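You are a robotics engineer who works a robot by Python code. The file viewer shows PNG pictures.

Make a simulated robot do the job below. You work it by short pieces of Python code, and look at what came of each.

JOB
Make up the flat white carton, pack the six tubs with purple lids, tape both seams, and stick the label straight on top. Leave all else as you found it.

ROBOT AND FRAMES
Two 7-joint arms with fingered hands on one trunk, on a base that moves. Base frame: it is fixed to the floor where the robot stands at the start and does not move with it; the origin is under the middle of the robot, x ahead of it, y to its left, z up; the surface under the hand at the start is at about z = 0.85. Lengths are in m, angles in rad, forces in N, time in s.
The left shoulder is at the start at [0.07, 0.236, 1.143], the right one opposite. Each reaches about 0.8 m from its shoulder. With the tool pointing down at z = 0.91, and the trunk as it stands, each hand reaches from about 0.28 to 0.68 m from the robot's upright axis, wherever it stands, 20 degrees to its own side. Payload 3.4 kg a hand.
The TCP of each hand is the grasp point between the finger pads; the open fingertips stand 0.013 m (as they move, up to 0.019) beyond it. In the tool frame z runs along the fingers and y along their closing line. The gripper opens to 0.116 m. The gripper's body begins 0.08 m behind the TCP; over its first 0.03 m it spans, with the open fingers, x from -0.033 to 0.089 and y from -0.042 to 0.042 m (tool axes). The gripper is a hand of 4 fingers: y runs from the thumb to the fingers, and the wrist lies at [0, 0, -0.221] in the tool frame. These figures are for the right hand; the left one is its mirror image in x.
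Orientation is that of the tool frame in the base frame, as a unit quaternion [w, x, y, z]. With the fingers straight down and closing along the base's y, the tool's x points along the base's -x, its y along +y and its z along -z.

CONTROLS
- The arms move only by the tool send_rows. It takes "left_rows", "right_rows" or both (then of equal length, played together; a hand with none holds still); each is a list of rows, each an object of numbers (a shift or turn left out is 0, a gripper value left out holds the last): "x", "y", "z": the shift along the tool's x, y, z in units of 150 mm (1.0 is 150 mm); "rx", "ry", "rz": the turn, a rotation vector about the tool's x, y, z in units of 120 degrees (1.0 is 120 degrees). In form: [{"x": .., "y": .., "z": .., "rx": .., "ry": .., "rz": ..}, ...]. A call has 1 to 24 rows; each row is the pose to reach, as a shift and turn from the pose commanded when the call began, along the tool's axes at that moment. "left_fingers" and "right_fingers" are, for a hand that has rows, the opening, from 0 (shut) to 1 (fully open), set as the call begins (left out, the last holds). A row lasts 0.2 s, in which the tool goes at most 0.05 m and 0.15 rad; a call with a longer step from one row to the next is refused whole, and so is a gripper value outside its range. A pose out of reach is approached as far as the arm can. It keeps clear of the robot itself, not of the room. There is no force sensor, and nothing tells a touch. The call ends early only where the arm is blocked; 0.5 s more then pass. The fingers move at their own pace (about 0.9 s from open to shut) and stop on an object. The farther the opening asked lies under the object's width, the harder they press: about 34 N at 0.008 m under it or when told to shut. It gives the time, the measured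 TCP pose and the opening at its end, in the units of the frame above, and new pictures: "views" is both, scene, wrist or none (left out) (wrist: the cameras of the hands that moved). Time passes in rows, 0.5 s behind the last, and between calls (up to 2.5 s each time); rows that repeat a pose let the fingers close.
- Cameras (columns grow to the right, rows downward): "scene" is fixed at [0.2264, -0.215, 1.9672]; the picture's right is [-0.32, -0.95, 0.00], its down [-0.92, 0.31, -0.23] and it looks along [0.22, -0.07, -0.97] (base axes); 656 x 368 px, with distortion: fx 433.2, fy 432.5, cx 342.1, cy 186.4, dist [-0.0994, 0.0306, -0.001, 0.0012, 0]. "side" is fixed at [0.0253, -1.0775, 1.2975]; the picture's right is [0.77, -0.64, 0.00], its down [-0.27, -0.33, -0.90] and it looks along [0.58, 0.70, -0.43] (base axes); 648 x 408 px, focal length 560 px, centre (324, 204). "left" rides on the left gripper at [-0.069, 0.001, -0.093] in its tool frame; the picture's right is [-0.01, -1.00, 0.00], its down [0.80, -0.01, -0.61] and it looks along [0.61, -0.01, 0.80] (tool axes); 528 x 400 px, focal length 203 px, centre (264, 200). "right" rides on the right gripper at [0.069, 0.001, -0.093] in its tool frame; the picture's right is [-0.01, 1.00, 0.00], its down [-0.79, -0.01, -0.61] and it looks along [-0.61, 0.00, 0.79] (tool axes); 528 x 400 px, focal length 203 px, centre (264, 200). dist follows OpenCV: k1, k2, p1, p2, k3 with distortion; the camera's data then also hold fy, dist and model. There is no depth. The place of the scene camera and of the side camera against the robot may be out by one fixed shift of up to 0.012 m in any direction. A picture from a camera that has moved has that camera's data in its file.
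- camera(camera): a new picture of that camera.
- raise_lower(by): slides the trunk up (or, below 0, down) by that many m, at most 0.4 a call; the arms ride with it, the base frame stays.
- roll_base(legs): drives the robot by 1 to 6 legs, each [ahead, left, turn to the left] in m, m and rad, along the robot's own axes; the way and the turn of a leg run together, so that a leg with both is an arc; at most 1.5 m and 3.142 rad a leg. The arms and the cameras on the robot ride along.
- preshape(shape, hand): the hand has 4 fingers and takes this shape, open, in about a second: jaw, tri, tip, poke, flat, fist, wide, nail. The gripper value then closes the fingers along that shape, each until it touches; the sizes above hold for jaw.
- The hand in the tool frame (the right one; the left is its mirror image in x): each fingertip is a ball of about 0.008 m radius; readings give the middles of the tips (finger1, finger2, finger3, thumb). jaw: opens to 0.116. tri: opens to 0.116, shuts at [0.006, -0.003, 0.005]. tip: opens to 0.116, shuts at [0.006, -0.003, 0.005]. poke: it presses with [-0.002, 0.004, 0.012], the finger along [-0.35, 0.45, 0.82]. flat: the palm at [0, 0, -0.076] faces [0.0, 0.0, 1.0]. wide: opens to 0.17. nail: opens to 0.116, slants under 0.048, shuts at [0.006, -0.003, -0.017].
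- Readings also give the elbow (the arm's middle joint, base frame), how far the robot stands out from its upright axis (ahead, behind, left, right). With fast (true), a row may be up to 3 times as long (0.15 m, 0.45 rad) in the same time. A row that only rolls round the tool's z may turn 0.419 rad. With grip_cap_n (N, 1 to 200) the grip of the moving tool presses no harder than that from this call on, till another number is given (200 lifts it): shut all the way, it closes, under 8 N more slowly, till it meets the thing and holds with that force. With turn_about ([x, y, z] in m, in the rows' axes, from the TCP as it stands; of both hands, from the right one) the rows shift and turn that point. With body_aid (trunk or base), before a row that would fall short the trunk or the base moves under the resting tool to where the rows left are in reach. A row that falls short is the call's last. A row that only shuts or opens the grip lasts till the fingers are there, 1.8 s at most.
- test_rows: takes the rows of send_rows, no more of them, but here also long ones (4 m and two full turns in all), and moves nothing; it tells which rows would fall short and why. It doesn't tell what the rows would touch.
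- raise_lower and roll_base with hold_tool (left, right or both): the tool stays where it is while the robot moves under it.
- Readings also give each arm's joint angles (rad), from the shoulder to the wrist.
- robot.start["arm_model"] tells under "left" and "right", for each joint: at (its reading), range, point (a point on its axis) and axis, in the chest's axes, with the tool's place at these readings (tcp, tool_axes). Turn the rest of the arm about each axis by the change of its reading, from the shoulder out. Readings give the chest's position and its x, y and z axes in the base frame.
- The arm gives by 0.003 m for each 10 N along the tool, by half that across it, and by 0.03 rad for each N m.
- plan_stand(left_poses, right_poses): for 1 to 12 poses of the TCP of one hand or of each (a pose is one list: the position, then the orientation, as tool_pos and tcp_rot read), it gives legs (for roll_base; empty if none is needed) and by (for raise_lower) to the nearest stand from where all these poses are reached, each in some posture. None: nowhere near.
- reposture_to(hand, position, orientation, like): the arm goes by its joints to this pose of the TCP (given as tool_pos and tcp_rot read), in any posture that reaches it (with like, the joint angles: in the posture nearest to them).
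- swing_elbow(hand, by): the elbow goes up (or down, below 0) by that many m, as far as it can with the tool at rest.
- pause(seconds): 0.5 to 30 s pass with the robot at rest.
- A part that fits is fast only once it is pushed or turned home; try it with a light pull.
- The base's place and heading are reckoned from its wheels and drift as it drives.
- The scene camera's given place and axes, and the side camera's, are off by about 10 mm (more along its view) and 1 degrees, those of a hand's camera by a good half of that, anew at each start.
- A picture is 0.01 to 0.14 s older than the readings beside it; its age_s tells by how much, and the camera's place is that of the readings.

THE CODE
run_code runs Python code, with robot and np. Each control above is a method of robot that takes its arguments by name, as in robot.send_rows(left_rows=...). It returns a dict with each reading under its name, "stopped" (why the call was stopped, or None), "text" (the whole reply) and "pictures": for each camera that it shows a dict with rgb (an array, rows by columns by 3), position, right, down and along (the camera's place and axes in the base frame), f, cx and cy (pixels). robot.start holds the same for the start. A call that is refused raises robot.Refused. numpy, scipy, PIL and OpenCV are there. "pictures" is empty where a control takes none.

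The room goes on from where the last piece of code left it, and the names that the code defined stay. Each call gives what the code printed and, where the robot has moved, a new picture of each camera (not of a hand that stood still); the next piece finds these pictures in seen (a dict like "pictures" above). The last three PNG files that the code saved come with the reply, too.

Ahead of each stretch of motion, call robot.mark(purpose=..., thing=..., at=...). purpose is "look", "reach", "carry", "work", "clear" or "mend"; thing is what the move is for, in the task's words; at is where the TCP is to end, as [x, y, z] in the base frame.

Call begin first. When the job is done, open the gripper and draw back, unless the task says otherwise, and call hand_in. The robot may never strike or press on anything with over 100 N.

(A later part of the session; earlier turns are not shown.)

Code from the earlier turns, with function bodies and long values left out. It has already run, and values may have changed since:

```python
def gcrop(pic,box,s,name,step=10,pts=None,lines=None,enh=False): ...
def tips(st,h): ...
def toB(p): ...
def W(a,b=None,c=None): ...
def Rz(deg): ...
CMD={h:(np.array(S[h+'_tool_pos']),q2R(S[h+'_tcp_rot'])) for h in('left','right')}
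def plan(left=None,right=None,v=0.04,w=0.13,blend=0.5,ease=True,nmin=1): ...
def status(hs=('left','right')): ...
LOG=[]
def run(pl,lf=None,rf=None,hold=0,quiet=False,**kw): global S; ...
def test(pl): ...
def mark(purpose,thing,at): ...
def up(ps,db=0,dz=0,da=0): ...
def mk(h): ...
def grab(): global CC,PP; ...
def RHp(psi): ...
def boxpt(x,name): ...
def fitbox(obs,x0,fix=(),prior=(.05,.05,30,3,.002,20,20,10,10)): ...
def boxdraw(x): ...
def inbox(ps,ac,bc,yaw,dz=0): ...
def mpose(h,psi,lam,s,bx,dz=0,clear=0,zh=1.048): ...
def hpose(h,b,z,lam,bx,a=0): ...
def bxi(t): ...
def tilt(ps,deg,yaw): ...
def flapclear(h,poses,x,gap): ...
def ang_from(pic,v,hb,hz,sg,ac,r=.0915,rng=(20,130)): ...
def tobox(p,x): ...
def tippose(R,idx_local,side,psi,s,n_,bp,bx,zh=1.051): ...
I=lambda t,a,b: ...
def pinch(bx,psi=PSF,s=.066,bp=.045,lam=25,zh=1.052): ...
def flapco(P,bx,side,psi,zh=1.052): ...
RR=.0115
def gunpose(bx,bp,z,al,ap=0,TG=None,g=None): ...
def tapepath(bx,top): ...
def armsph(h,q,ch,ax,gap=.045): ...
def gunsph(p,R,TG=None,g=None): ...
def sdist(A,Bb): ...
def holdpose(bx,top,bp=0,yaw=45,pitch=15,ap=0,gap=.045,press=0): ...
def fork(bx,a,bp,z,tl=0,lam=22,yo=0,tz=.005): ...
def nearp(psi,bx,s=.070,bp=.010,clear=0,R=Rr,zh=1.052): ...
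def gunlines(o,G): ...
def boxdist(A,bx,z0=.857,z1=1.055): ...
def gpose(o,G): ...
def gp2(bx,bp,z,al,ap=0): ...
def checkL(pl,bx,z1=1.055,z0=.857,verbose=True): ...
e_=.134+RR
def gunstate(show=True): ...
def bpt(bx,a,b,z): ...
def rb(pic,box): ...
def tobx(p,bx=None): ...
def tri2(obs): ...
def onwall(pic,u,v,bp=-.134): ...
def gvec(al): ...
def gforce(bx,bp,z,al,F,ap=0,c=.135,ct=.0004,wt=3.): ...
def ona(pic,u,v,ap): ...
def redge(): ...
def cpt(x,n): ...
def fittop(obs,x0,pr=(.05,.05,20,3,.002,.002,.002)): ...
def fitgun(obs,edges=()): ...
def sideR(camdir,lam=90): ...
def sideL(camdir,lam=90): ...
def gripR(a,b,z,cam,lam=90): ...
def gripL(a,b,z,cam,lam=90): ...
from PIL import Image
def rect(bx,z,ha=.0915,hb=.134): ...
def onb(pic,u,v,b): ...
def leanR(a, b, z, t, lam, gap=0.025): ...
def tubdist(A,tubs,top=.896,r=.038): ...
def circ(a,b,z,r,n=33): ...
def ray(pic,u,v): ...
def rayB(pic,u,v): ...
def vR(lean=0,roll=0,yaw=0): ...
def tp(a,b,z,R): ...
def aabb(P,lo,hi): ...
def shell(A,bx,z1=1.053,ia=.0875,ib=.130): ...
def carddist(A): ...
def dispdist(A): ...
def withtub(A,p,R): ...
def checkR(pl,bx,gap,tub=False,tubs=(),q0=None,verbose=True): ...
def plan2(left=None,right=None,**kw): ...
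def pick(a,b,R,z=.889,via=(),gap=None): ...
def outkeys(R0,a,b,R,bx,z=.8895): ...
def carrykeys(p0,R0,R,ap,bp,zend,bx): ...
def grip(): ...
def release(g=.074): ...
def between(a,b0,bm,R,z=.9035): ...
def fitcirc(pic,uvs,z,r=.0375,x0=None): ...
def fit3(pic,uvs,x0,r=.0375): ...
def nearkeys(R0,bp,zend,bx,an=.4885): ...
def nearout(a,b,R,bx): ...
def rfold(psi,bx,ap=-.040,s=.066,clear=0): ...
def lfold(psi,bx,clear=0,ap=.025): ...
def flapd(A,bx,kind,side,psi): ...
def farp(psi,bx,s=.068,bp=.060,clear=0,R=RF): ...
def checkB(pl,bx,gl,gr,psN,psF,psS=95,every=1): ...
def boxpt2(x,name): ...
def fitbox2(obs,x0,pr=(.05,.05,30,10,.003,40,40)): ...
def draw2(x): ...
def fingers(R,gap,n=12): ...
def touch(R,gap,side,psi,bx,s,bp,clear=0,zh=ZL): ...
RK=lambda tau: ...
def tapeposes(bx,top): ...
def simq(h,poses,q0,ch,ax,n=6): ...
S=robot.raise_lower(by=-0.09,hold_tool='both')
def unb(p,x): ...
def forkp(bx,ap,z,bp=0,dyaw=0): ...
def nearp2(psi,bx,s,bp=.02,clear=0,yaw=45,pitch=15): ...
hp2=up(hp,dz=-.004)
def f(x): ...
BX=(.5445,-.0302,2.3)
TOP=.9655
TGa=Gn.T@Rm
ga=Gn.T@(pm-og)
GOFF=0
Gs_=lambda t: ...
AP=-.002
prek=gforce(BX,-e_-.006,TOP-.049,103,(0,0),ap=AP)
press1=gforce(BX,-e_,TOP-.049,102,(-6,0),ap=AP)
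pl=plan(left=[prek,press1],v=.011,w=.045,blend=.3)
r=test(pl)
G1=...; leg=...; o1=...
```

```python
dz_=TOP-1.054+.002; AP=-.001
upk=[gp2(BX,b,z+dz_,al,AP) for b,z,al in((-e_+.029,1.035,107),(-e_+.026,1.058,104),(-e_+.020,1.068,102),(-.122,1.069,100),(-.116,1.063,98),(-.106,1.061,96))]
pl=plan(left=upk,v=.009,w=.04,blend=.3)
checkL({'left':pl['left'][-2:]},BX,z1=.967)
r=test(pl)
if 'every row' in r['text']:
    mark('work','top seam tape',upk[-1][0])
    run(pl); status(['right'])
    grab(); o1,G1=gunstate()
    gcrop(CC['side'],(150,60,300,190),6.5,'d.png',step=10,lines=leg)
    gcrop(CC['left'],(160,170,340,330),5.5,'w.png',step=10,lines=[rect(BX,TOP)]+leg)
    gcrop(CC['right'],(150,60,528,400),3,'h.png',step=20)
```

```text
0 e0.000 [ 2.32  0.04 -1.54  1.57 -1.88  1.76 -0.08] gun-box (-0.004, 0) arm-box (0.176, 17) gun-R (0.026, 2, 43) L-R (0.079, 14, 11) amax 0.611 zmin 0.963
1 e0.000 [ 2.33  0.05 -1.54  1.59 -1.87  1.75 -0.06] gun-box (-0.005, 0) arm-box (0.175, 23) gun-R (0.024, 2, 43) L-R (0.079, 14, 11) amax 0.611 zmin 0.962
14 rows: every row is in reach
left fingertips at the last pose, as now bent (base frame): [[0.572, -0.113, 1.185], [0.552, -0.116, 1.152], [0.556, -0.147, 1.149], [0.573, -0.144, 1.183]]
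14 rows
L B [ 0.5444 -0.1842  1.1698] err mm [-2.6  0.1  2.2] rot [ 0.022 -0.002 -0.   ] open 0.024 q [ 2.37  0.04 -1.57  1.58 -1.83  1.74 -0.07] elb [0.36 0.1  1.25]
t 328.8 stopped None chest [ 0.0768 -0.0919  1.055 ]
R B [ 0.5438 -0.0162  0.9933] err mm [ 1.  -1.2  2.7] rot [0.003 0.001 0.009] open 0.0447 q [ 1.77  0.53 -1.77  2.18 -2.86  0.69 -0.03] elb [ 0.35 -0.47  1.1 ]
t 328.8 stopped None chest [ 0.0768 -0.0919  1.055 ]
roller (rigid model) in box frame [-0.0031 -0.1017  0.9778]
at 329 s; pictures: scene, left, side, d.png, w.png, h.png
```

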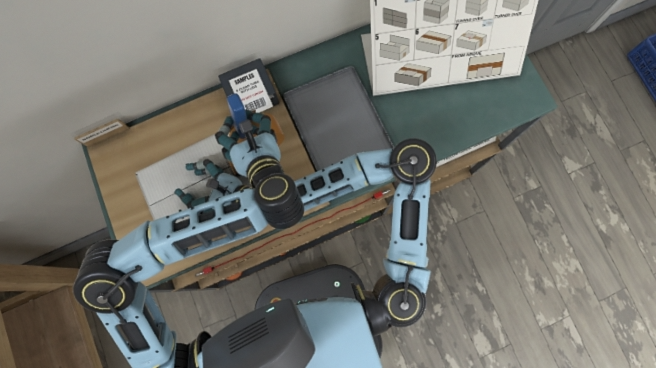

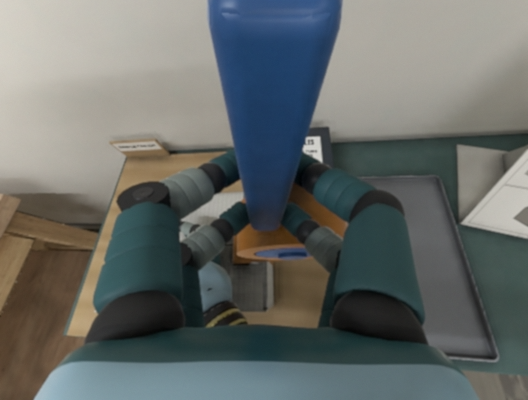

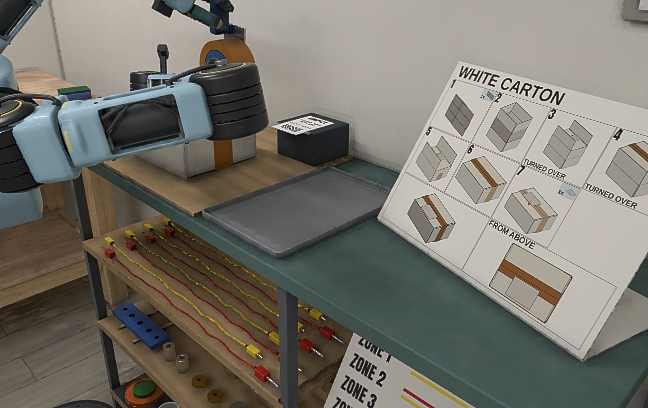

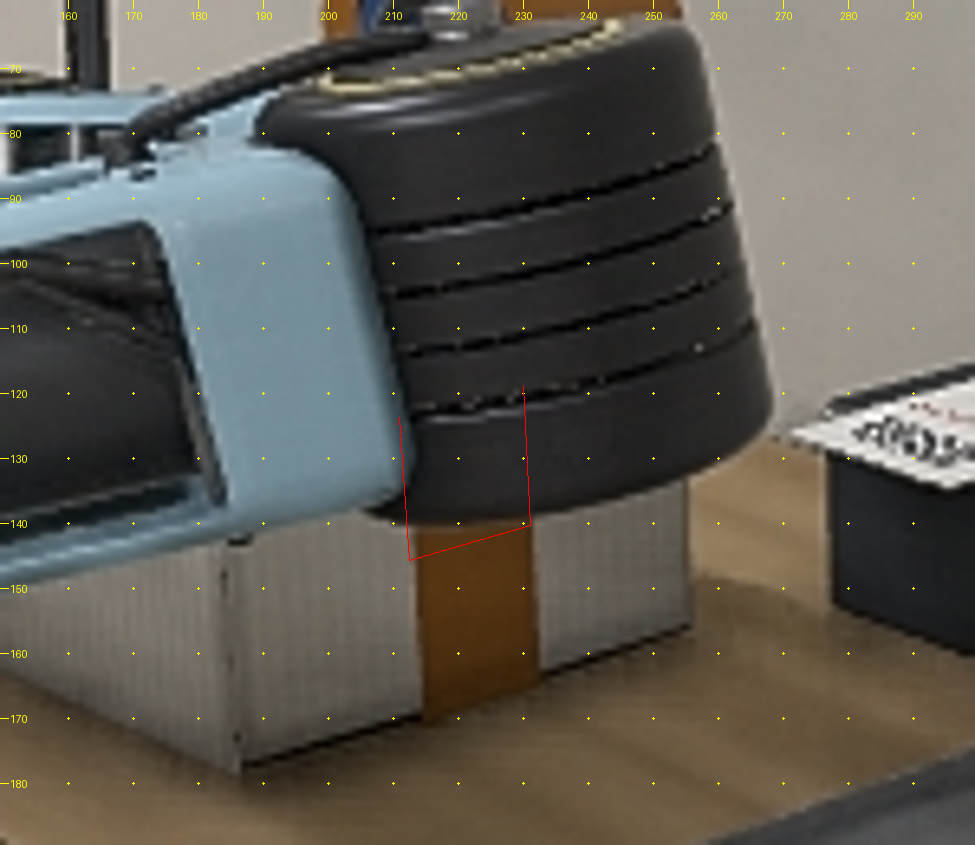

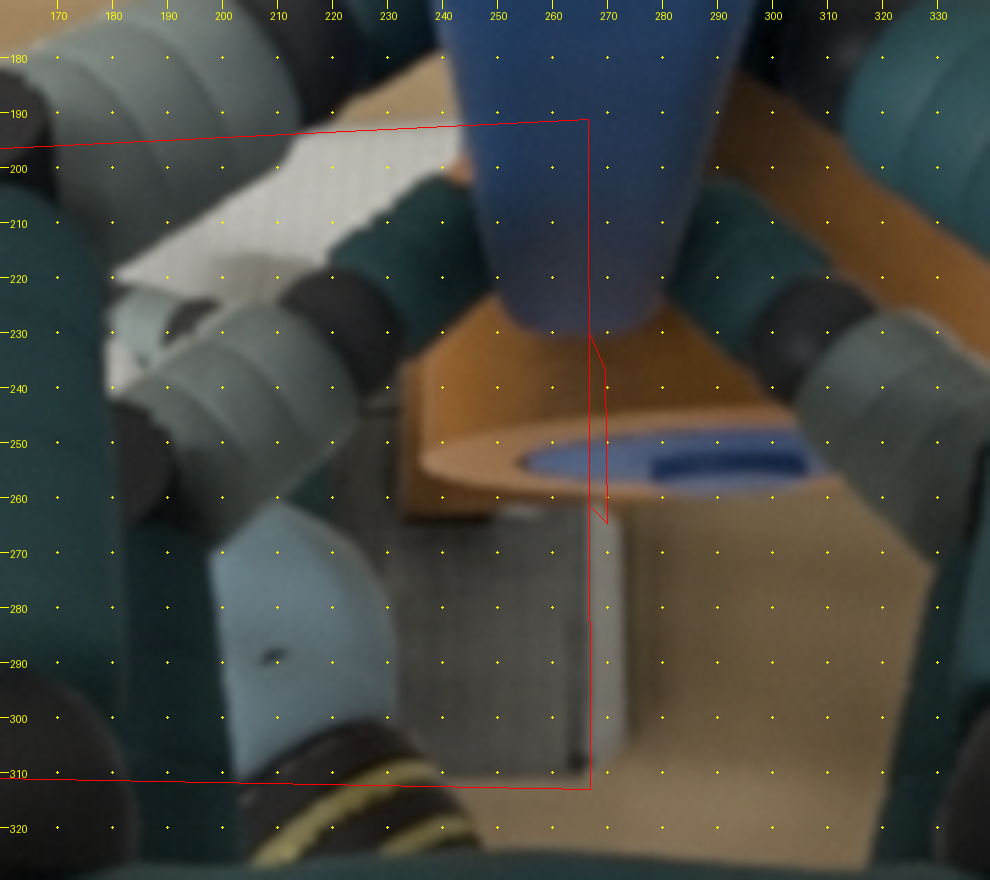

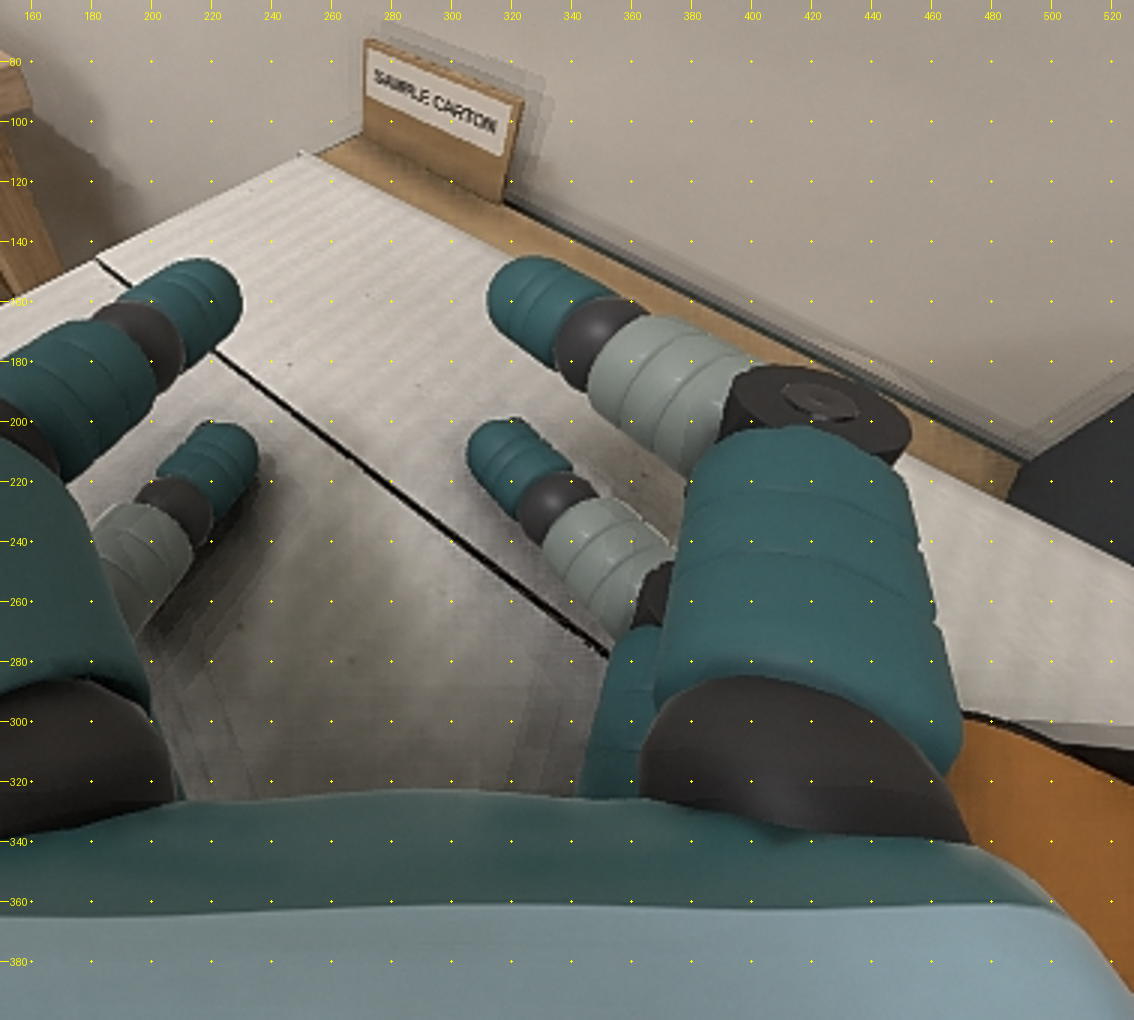

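```python
h2=holdpose(BX,.968,.03,ap=-.0775,press=.005)
rk=[up(hp2,dz=.012,da=-.006),(h2[0]+W(.03,-.004,.016),h2[1]),up(h2,dz=.011,da=.004),h2]
pl=plan(right=rk,v=.018,w=.08,blend=.4)
r=test(pl)
if 'every row' in r['text']:
    mark('work','carton (hold it by the near flap)',h2[0])
    run(pl); status(['left'])
    print(np.round([tobx(t) for t in tips(S,'right')],4))
    grab(); o1,G1=gunstate()
    gcrop(CC['right'],(150,60,528,400),3,'h.png',step=20,lines=[rect(BX,TOP),[bpt(BX,0,-.134,TOP),bpt(BX,0,.134,TOP)]])
    gcrop(CC['side'],(130,40,300,190),6,'d.png',step=10,lines=leg+gunlines(o1,G1))
    gcrop(CC['left'],(160,170,340,330),5.5,'w.png',step=10,lines=[rect(BX,TOP)]+leg)
```

```text
7 rows: every row is in reach
right fingertips at the last pose, as now bent (base frame): [[0.495, 0.031, 1.006], [0.489, 0.022, 0.969], [0.44, 0.058, 0.969], [0.446, 0.066, 1.005]]
7 rows
R B [ 0.4646 -0.0039  0.9915] err mm [-1.4 -0.7  0.9] rot [-0.002  0.001  0.011] open 0.0436 q [ 1.54  0.5  -1.58  2.41 -2.86  1.   -0.18] elb [ 0.36 -0.46  1.05]
t 330.9 stopped None chest [ 0.0771 -0.0921  1.0554]
L B [ 0.5447 -0.1841  1.1693] err mm [-2.4  0.3  1.7] rot [ 0.023  0.002 -0.002] open 0.0241 q [ 2.37  0.04 -1.57  1.58 -1.83  1.74 -0.07] elb [0.36 0.1  1.25]
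t 330.9 stopped None chest [ 0.0771 -0.0921  1.0554]
[[-0.05    0.0155  1.0093]
 [-0.058   0.0089  0.9718]
 [-0.1002  0.051   0.9717]
 [-0.0942  0.0576  1.0078]]
roller (rigid model) in box frame [-0.0035 -0.1012  0.9774]
at 331 s; pictures: scene, right, side, h.png, d.png, w.png
```

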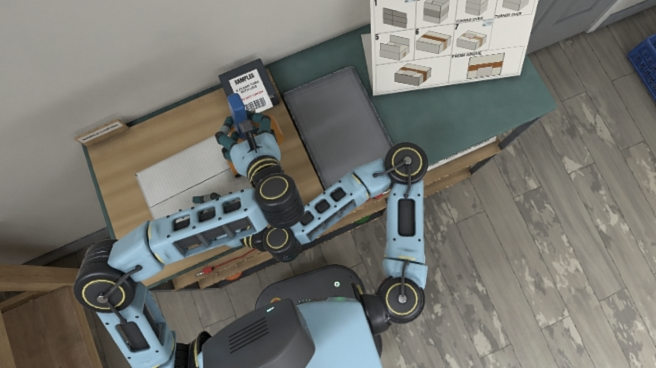

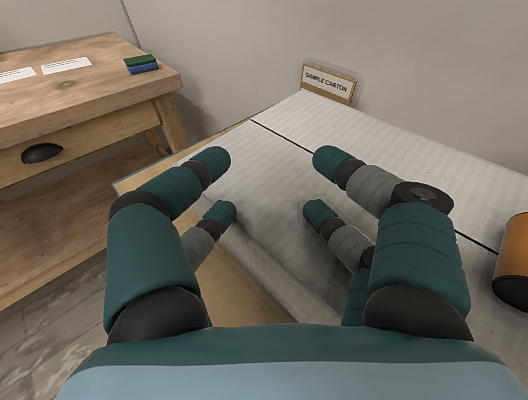

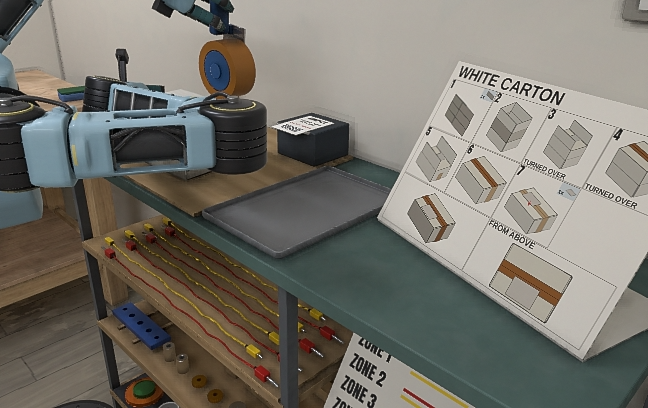

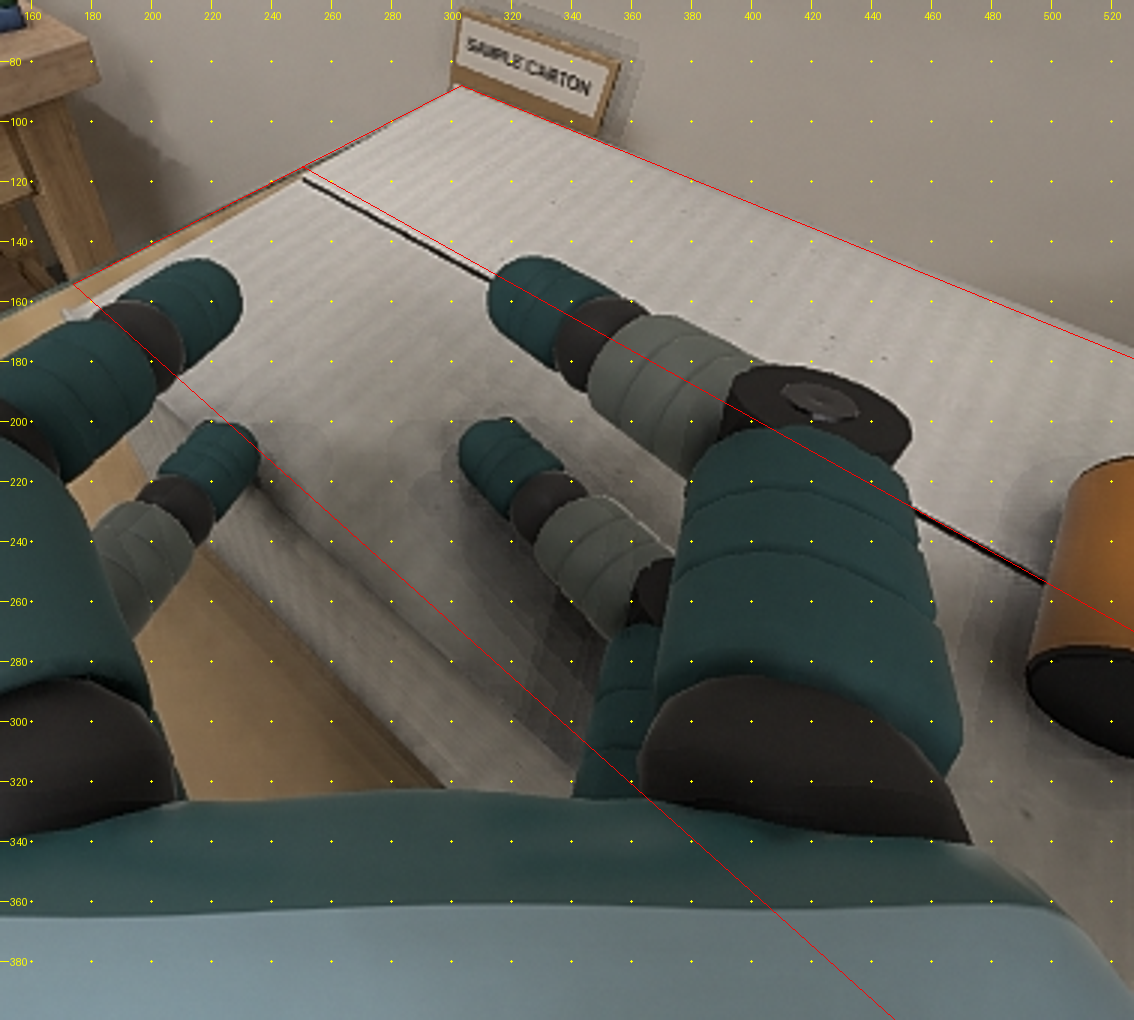

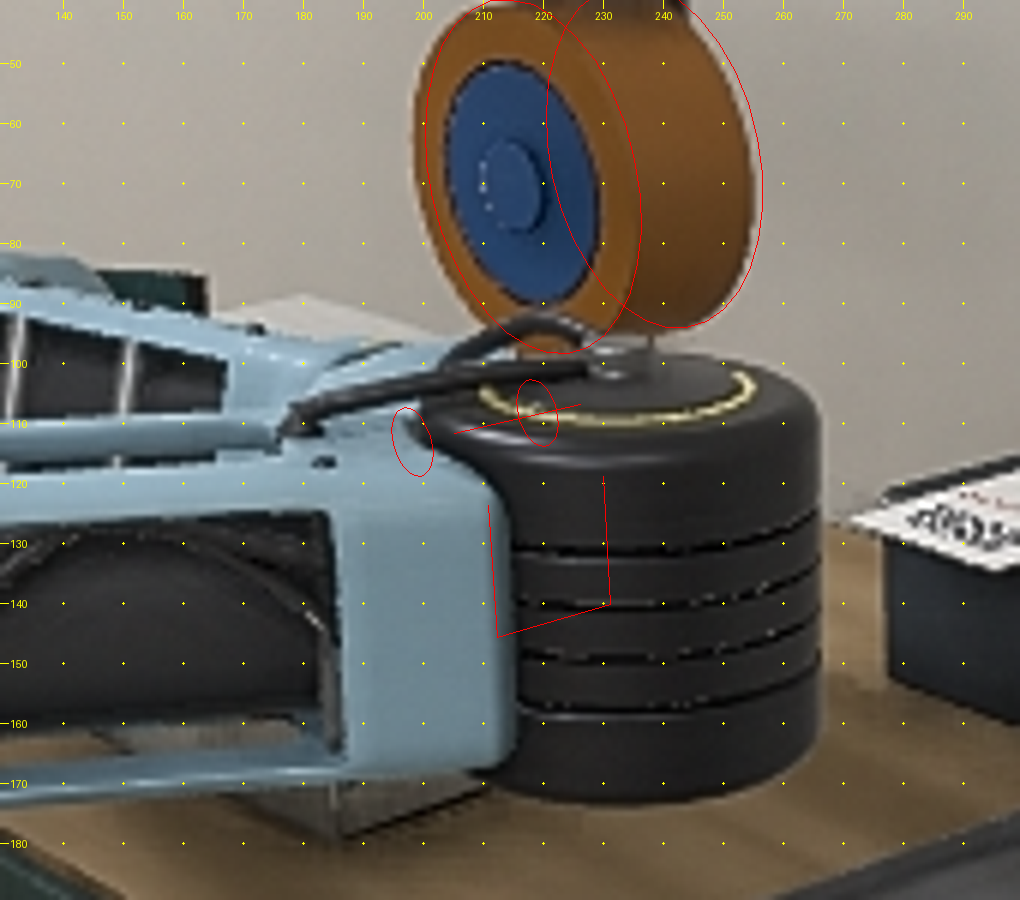

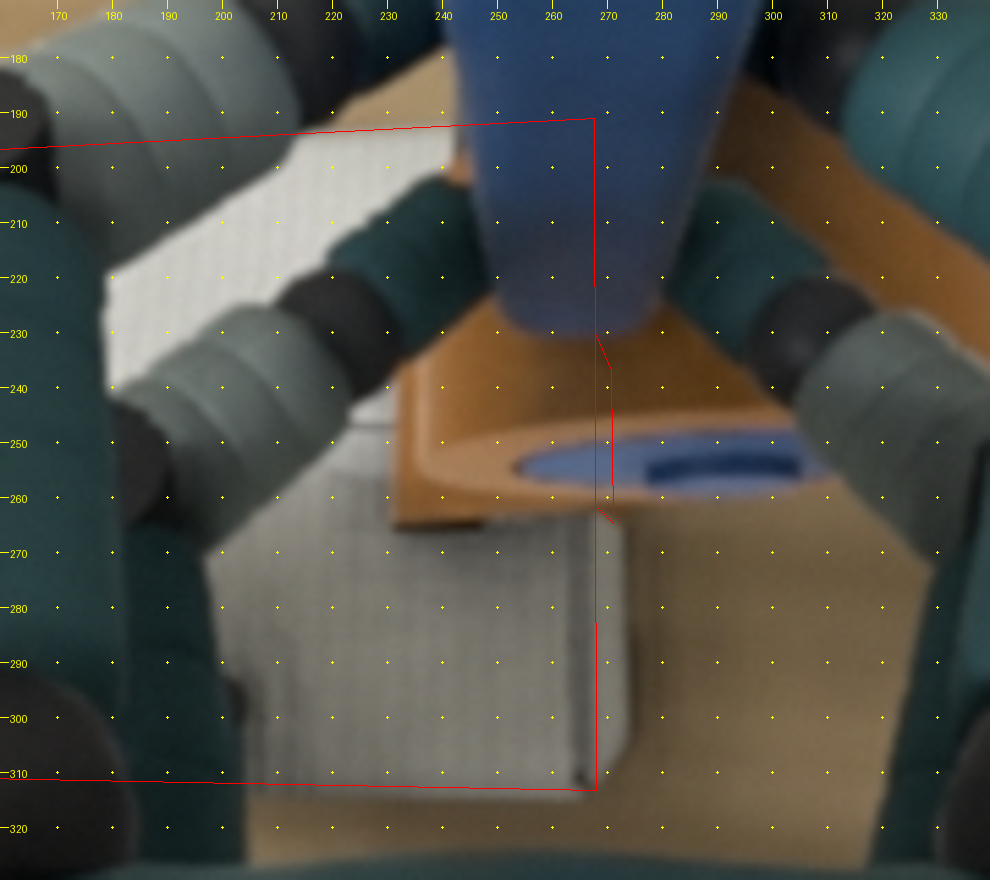

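```python
def nom(ps):
    G=ps[1]@TGa.T; o=ps[0]-G@ga; u=toB(Rz(-BX[2])@G[:,0]); return np.round(np.r_[tobx(o),np.degrees(np.arctan2(-u[2],-u[1]))],4)
print('now',nom(CMD['left']))
for ZT in(.978,.9795,.981): print(ZT,nom(gforce(BX,-.100,ZT,97,(-.5,7.5))))
ZT=.9795
spec=[(-.06,92,8.5),(-.02,84,8.5),(.02,73,8),(.06,60,7),(.09,49,6),(.112,41,5.5),(.124,38,5.3)]
keys=[gforce(BX,b,ZT,al,(-.5,N),ap=-.001) for b,al,N in spec]
print([nom(k) for k in keys])
pl=plan(left=keys,v=.022,w=.06,blend=.4)
checkL({'left':pl['left'][::2]},BX,z1=.965)
r=test(pl)
```

```text
now [-0.001  -0.106   0.9745 96.    ]
0.978 [ 0.     -0.1074  0.9717 94.7556]
0.9795 [ 0.     -0.1074  0.9732 94.7556]
0.981 [ 0.     -0.1074  0.9747 94.7556]
[array([-0.001 , -0.0657,  0.9738, 90.2885]), array([-0.001 , -0.0205,  0.9747, 83.8023]), array([-0.001 ,  0.0263,  0.974 , 74.7635]), array([-0.001 ,  0.0712,  0.9712, 63.3839]), array([-0.001 ,  0.1021,  0.9686, 52.9887]), array([-0.001 ,  0.1237,  0.9666, 45.2533]), array([-0.001 ,  0.1353,  0.9661, 42.2752])]
0 e0.000 [ 2.36  0.1  -1.57  1.65 -1.83  1.72 -0.03] gun-box (-0.003, 0) arm-box (0.176, 23) gun-R (0.058, 2, 34) L-R (0.112, 22, 15) amax 0.610 zmin 0.962
1 e0.000 [ 2.37  0.28 -1.55  1.82 -1.82  1.7   0.02] gun-box (-0.003, 0) arm-box (0.178, 23) gun-R (0.042, 2, 34) L-R (0.093, 41, 15) amax 0.609 zmin 0.962
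2 e0.000 [ 2.36  0.47 -1.53  1.97 -1.82  1.67  0.05] gun-box (-0.003, 0) arm-box (0.179, 17) gun-R (0.032, 2, 32) L-R (0.083, 14, 15) amax 0.607 zmin 0.962
3 e0.000 [ 2.36  0.65 -1.51  2.1  -1.81  1.64  0.05] gun-box (-0.003, 0) arm-box (0.179, 17) gun-R (0.024, 4, 19) L-R (0.082, 14, 15) amax 0.606 zmin 0.962
4 e0.000 [ 2.34  0.86 -1.48  2.21 -1.81  1.59  0.03] gun-box (-0.003, 0) arm-box (0.176, 17) gun-R (0.015, 4, 17) L-R (0.093, 14, 15) amax 0.604 zmin 0.962
5 e0.000 [ 2.32  1.07 -1.45  2.3  -1.79  1.52 -0.01] gun-box (-0.004, 0) arm-box (0.172, 17) gun-R (0.014, 4, 17) L-R (0.11, 42, 15) amax 0.603 zmin 0.961
6 e0.000 [ 2.28  1.29 -1.42  2.37 -1.76  1.42 -0.07] gun-box (-0.006, 0) arm-box (0.165, 17) gun-R (0.026, 4, 17) L-R (0.131, 28, 15) amax 0.602 zmin 0.959
7 e0.000 [ 2.25  1.51 -1.4   2.41 -1.71  1.31 -0.16] gun-box (-0.007, 0) arm-box (0.158, 17) gun-R (0.043, 4, 17) L-R (0.159, 28, 15) amax 0.600 zmin 0.958
8 e0.000 [ 2.22  1.73 -1.41  2.41 -1.63  1.17 -0.27] gun-box (-0.009, 0) arm-box (0.157, 17) gun-R (0.063, 4, 17) L-R (0.176, 24, 23) amax 0.599 zmin 0.956
9 e0.000 [ 2.19  1.91 -1.44  2.39 -1.54  1.05 -0.4 ] gun-box (-0.01, 0) arm-box (0.162, 17) gun-R (0.078, 4, 23) L-R (0.194, 24, 23) amax 0.597 zmin 0.955
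10 e0.000 [ 2.19  2.02 -1.48  2.35 -1.45  0.99 -0.52] gun-box (-0.01, 2) arm-box (0.172, 17) gun-R (0.09, 4, 23) L-R (0.205, 0, 28) amax 0.596 zmin 0.954
21 rows: every row is in reach
left fingertips at the last pose, as now bent (base frame): [[0.514, 0.304, 1.122], [0.499, 0.277, 1.099], [0.501, 0.257, 1.122], [0.517, 0.282, 1.144]]
at 331 s; pictures: scene, side
```

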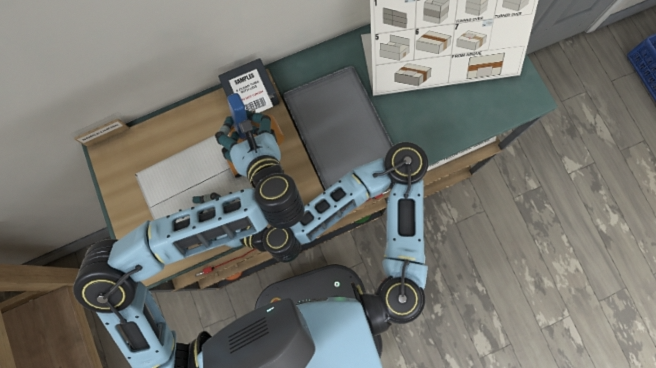

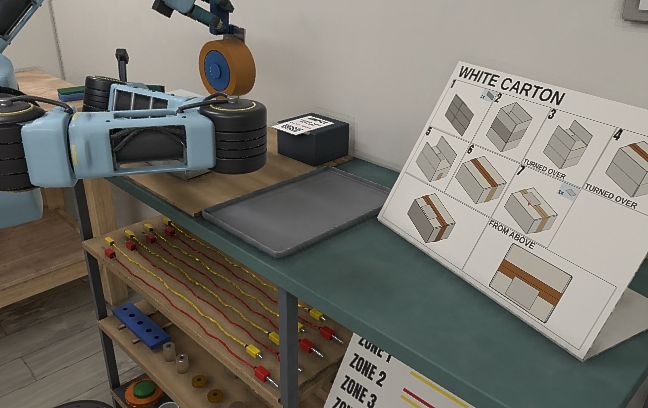

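```python
ZT=.980
keys=[gforce(BX,b,ZT,al,(-.5,N),ap=-.001) for b,al,N in spec[:-1]]
pl=plan(left=keys,v=.022,w=.06,blend=.4)
mark('work','top seam tape',keys[-1][0])
run(pl); status(['right'])
grab(); o1,G1=gunstate(); sc=CC['scene']
gcrop(CC['right'],(150,40,528,400),2.8,'h.png',step=20,lines=[rect(BX,TOP),[bpt(BX,0,-.134,TOP),bpt(BX,0,.134,TOP)]])
gcrop(sc,(90,110,290,255),5,'s.png',step=10,lines=[rect(BX,TOP)])
gcrop(CC['left'],(160,170,340,330),5.5,'w.png',step=10,lines=[rect(BX,TOP)])
```

```text
20 rows
L B [0.5302 0.2149 1.13  ] err mm [-0.9  2.7  3.5] rot [-0.006 -0.004 -0.005] open 0.0242 q [ 2.22  1.95 -1.46  2.38 -1.5   1.04 -0.44] elb [0.13 0.41 1.01]
t 335.5 stopped None chest [ 0.075  -0.0909  1.056 ]
R B [ 0.4656 -0.0035  0.9906] err mm [-0.3 -0.3 -0. ] rot [-0.003 -0.001  0.009] open 0.0444 q [ 1.54  0.5  -1.58  2.41 -2.86  1.   -0.18] elb [ 0.36 -0.47  1.05]
t 335.5 stopped None chest [ 0.075  -0.0909  1.056 ]
roller (rigid model) in box frame [-0.0018  0.1254  0.9713]
at 336 s; pictures: scene, left, side, h.png, s.png, w.png
```

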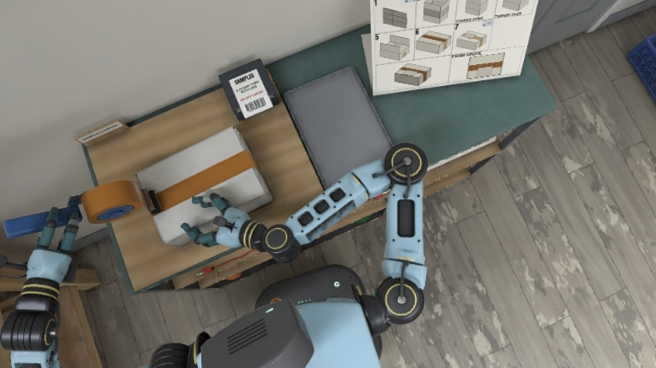

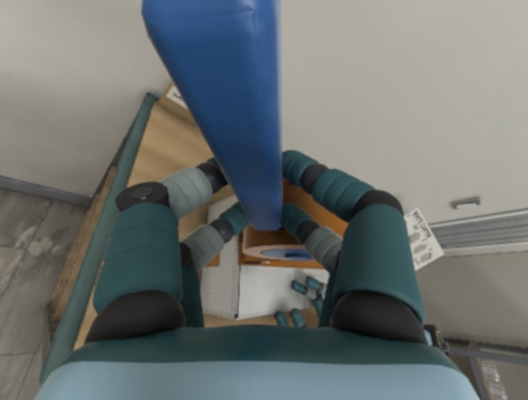

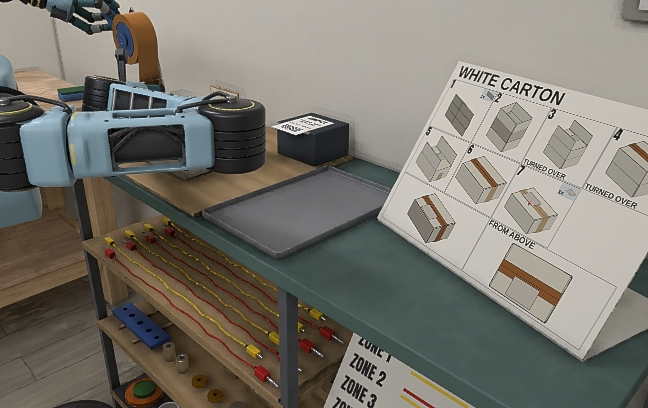

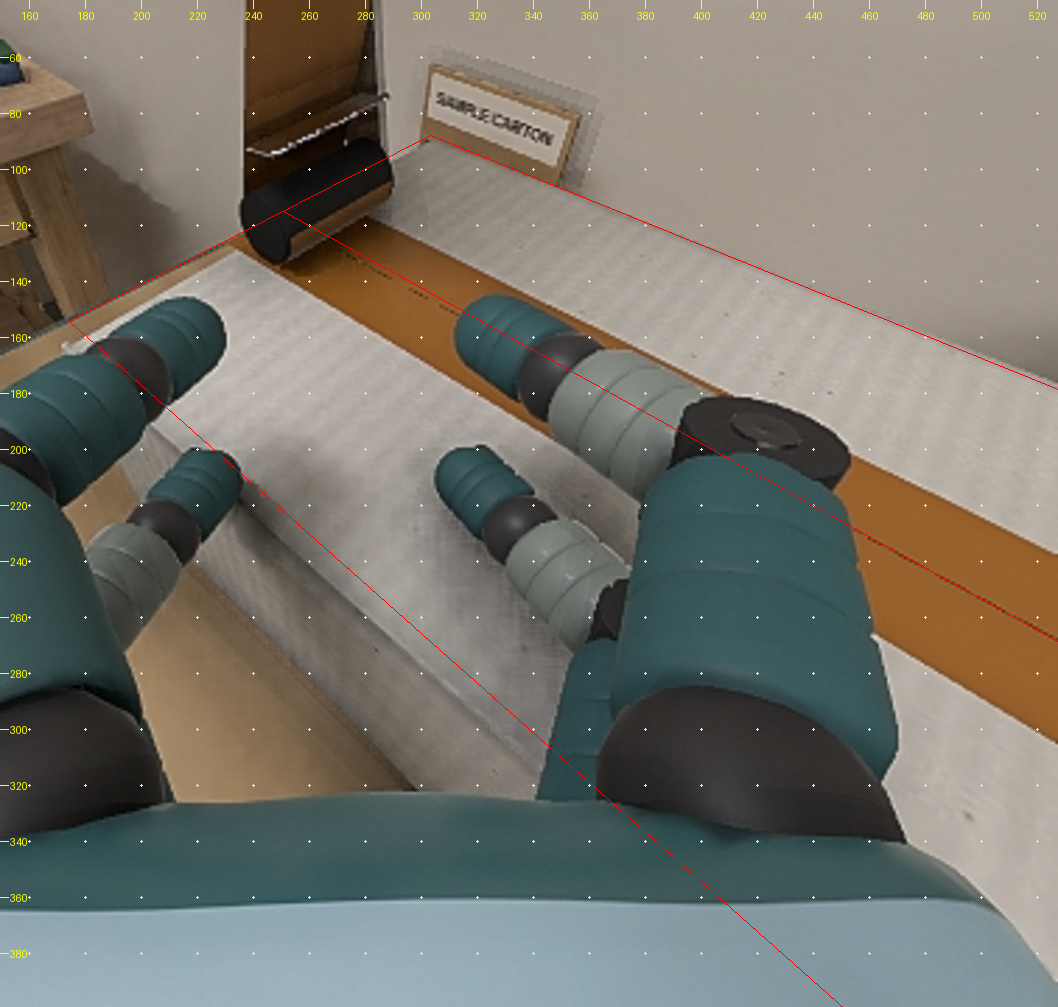

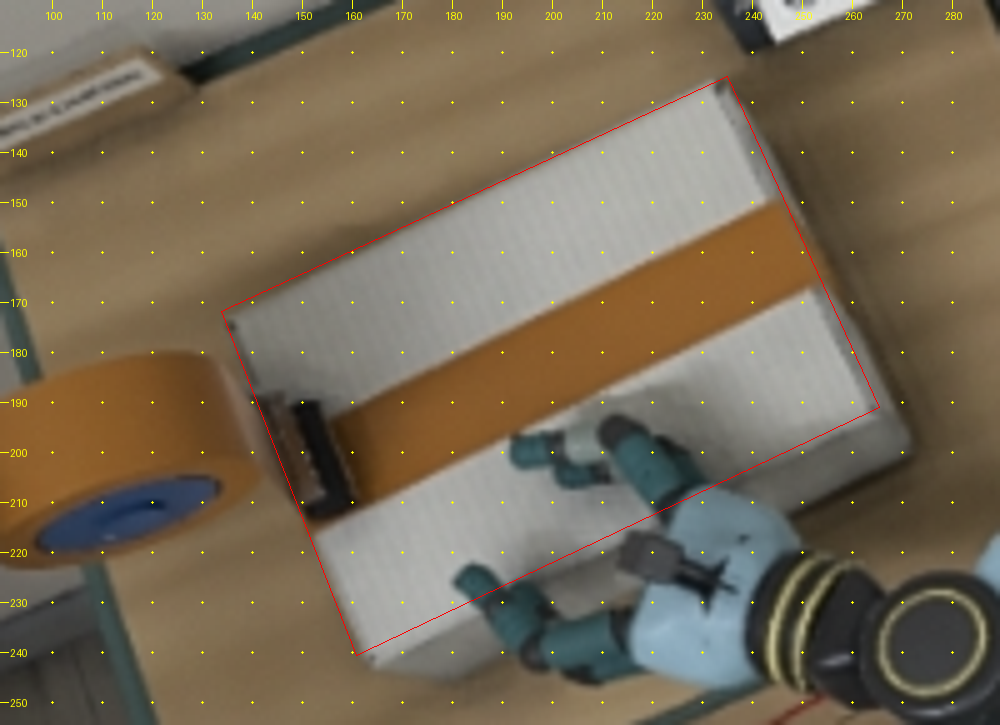

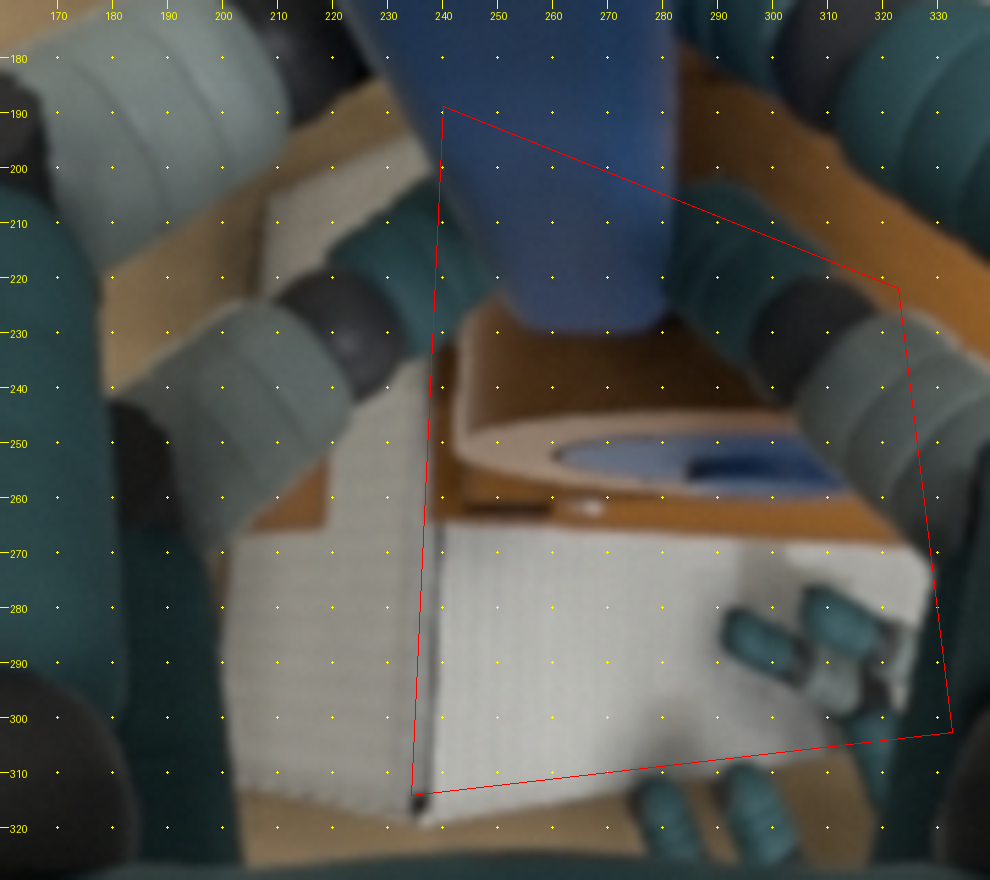

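```python
import linecache
def src(name):
    out=None
    for k in list(linecache.cache.keys()):
        if k.startswith('code'):
            L=linecache.getlines(k)
            for i,l in enumerate(L):
                if l.startswith('def '+name+'('):
                    j=i+1
                    while j<len(L) and (L[j].startswith(' ') or L[j].strip()==''): j+=1
                    out=(k,''.join(L[i:j]))
    return out
for n in ['gforce','gunpose','gpose','gunsph','balls','inbox','fwd','sideR','vR','leanH','ori','tp','dispdist','boxdist','armsph','simpath','simq','ik','rows','sync','op','calN']:
    r=src(n); print('#---',n,r[0] if r else None); print(r[1] if r else None)
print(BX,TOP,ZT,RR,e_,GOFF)
status()
grab()
Image.fromarray(PP['scene']['rgb']).resize((1312,736),Image.BICUBIC).save('s.png')
Image.fromarray(PP['right']['rgb']).resize((1056,800),Image.BICUBIC).save('r.png')
Image.fromarray(PP['left']['rgb']).resize((1056,800),Image.BICUBIC).save('l.png')
```

```text
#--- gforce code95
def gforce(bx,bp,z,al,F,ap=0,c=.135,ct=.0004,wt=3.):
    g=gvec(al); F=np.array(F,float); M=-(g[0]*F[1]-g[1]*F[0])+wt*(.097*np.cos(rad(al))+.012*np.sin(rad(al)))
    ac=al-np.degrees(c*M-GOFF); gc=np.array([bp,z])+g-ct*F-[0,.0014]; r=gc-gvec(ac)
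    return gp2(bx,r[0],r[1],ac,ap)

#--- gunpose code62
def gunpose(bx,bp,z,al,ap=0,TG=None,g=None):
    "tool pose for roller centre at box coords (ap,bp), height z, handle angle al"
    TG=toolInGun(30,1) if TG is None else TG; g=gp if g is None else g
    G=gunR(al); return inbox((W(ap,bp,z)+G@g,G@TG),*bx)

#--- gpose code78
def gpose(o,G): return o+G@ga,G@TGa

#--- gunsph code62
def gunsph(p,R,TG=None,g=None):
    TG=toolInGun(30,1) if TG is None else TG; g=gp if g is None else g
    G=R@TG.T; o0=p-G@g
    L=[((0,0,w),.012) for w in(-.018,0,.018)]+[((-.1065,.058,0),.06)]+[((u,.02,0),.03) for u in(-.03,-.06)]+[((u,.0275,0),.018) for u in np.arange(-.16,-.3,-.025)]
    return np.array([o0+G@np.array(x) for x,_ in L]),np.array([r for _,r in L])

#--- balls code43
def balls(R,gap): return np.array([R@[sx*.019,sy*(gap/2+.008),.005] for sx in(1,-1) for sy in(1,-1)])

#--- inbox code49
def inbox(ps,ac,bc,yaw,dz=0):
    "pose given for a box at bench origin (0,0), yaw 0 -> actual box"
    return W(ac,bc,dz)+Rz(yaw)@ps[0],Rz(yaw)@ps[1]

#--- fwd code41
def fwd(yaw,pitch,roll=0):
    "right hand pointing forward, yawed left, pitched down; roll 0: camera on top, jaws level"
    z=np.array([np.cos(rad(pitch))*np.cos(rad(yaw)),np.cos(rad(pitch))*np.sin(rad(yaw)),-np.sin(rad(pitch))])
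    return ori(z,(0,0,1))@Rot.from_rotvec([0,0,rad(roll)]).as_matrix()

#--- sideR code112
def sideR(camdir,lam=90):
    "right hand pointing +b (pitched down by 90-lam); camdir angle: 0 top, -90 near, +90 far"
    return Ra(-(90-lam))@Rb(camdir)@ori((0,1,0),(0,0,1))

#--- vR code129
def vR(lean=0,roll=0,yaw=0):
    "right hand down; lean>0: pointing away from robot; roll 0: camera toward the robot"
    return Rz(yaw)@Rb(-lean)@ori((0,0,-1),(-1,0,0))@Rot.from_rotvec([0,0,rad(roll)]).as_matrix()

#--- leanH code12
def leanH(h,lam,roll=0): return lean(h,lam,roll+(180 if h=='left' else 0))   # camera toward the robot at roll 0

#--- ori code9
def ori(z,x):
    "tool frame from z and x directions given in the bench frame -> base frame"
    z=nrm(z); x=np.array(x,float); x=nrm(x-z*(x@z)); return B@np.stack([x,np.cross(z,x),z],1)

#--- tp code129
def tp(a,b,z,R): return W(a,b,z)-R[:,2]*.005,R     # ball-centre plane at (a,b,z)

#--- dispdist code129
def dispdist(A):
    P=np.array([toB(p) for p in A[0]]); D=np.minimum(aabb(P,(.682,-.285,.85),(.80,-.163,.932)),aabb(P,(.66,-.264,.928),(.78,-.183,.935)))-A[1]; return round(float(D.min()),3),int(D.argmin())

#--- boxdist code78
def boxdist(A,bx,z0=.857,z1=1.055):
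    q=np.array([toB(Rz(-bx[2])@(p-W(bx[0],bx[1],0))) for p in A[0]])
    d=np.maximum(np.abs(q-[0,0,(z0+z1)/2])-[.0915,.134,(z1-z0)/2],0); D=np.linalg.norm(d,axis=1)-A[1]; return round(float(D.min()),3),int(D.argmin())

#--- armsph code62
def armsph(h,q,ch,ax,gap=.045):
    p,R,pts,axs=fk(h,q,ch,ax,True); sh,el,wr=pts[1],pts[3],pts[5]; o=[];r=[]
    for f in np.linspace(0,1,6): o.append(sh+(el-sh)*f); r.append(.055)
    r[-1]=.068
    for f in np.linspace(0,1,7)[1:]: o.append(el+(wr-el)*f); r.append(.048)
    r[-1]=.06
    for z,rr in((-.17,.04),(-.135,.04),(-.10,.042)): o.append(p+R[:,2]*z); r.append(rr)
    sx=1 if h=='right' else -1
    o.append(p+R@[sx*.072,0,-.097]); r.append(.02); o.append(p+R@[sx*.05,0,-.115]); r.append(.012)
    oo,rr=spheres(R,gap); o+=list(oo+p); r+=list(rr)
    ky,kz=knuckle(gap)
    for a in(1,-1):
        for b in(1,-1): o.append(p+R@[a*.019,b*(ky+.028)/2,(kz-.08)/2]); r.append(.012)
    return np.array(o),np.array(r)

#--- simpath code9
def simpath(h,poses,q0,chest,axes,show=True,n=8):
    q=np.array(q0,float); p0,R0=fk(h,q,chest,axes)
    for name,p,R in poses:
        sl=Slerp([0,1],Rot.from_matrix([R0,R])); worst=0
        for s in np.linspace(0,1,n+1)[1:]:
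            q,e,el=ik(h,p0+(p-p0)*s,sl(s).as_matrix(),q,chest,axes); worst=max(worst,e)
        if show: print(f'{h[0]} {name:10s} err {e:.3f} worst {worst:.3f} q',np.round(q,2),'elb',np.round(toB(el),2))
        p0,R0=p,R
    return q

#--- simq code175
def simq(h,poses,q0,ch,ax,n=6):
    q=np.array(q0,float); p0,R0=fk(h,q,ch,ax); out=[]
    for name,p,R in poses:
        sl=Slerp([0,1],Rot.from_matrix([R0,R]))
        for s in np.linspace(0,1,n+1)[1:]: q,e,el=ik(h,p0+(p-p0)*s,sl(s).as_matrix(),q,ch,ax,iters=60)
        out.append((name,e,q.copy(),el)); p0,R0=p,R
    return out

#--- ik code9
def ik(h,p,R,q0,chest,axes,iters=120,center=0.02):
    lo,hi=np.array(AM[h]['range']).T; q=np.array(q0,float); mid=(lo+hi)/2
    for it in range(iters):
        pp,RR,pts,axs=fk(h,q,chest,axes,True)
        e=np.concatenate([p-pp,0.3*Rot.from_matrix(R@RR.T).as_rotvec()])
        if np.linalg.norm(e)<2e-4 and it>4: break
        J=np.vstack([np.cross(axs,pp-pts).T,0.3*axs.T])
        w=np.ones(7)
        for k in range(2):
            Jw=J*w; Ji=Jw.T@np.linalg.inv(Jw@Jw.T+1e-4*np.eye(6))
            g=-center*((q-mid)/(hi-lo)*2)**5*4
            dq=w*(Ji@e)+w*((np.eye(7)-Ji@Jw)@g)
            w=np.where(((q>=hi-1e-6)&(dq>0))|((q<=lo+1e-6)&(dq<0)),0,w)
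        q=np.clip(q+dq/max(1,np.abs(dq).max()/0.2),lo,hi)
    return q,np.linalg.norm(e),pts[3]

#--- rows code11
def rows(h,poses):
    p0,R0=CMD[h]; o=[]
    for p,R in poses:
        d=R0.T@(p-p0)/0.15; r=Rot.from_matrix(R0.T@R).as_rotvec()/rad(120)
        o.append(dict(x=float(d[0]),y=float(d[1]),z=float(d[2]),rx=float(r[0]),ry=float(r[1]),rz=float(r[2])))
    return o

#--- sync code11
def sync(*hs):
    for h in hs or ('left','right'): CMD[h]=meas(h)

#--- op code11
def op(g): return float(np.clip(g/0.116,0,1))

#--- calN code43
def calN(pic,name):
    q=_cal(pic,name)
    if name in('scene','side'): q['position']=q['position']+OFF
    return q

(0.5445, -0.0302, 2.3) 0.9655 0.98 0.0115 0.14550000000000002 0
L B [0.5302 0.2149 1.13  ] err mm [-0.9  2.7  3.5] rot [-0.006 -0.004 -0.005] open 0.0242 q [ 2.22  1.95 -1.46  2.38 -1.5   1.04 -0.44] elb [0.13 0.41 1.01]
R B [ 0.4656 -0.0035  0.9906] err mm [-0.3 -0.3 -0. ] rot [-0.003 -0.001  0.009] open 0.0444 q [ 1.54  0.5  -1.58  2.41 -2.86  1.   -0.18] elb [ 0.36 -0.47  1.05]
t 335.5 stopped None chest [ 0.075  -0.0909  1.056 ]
at 336 s; pictures: s.png, r.png, l.png
```

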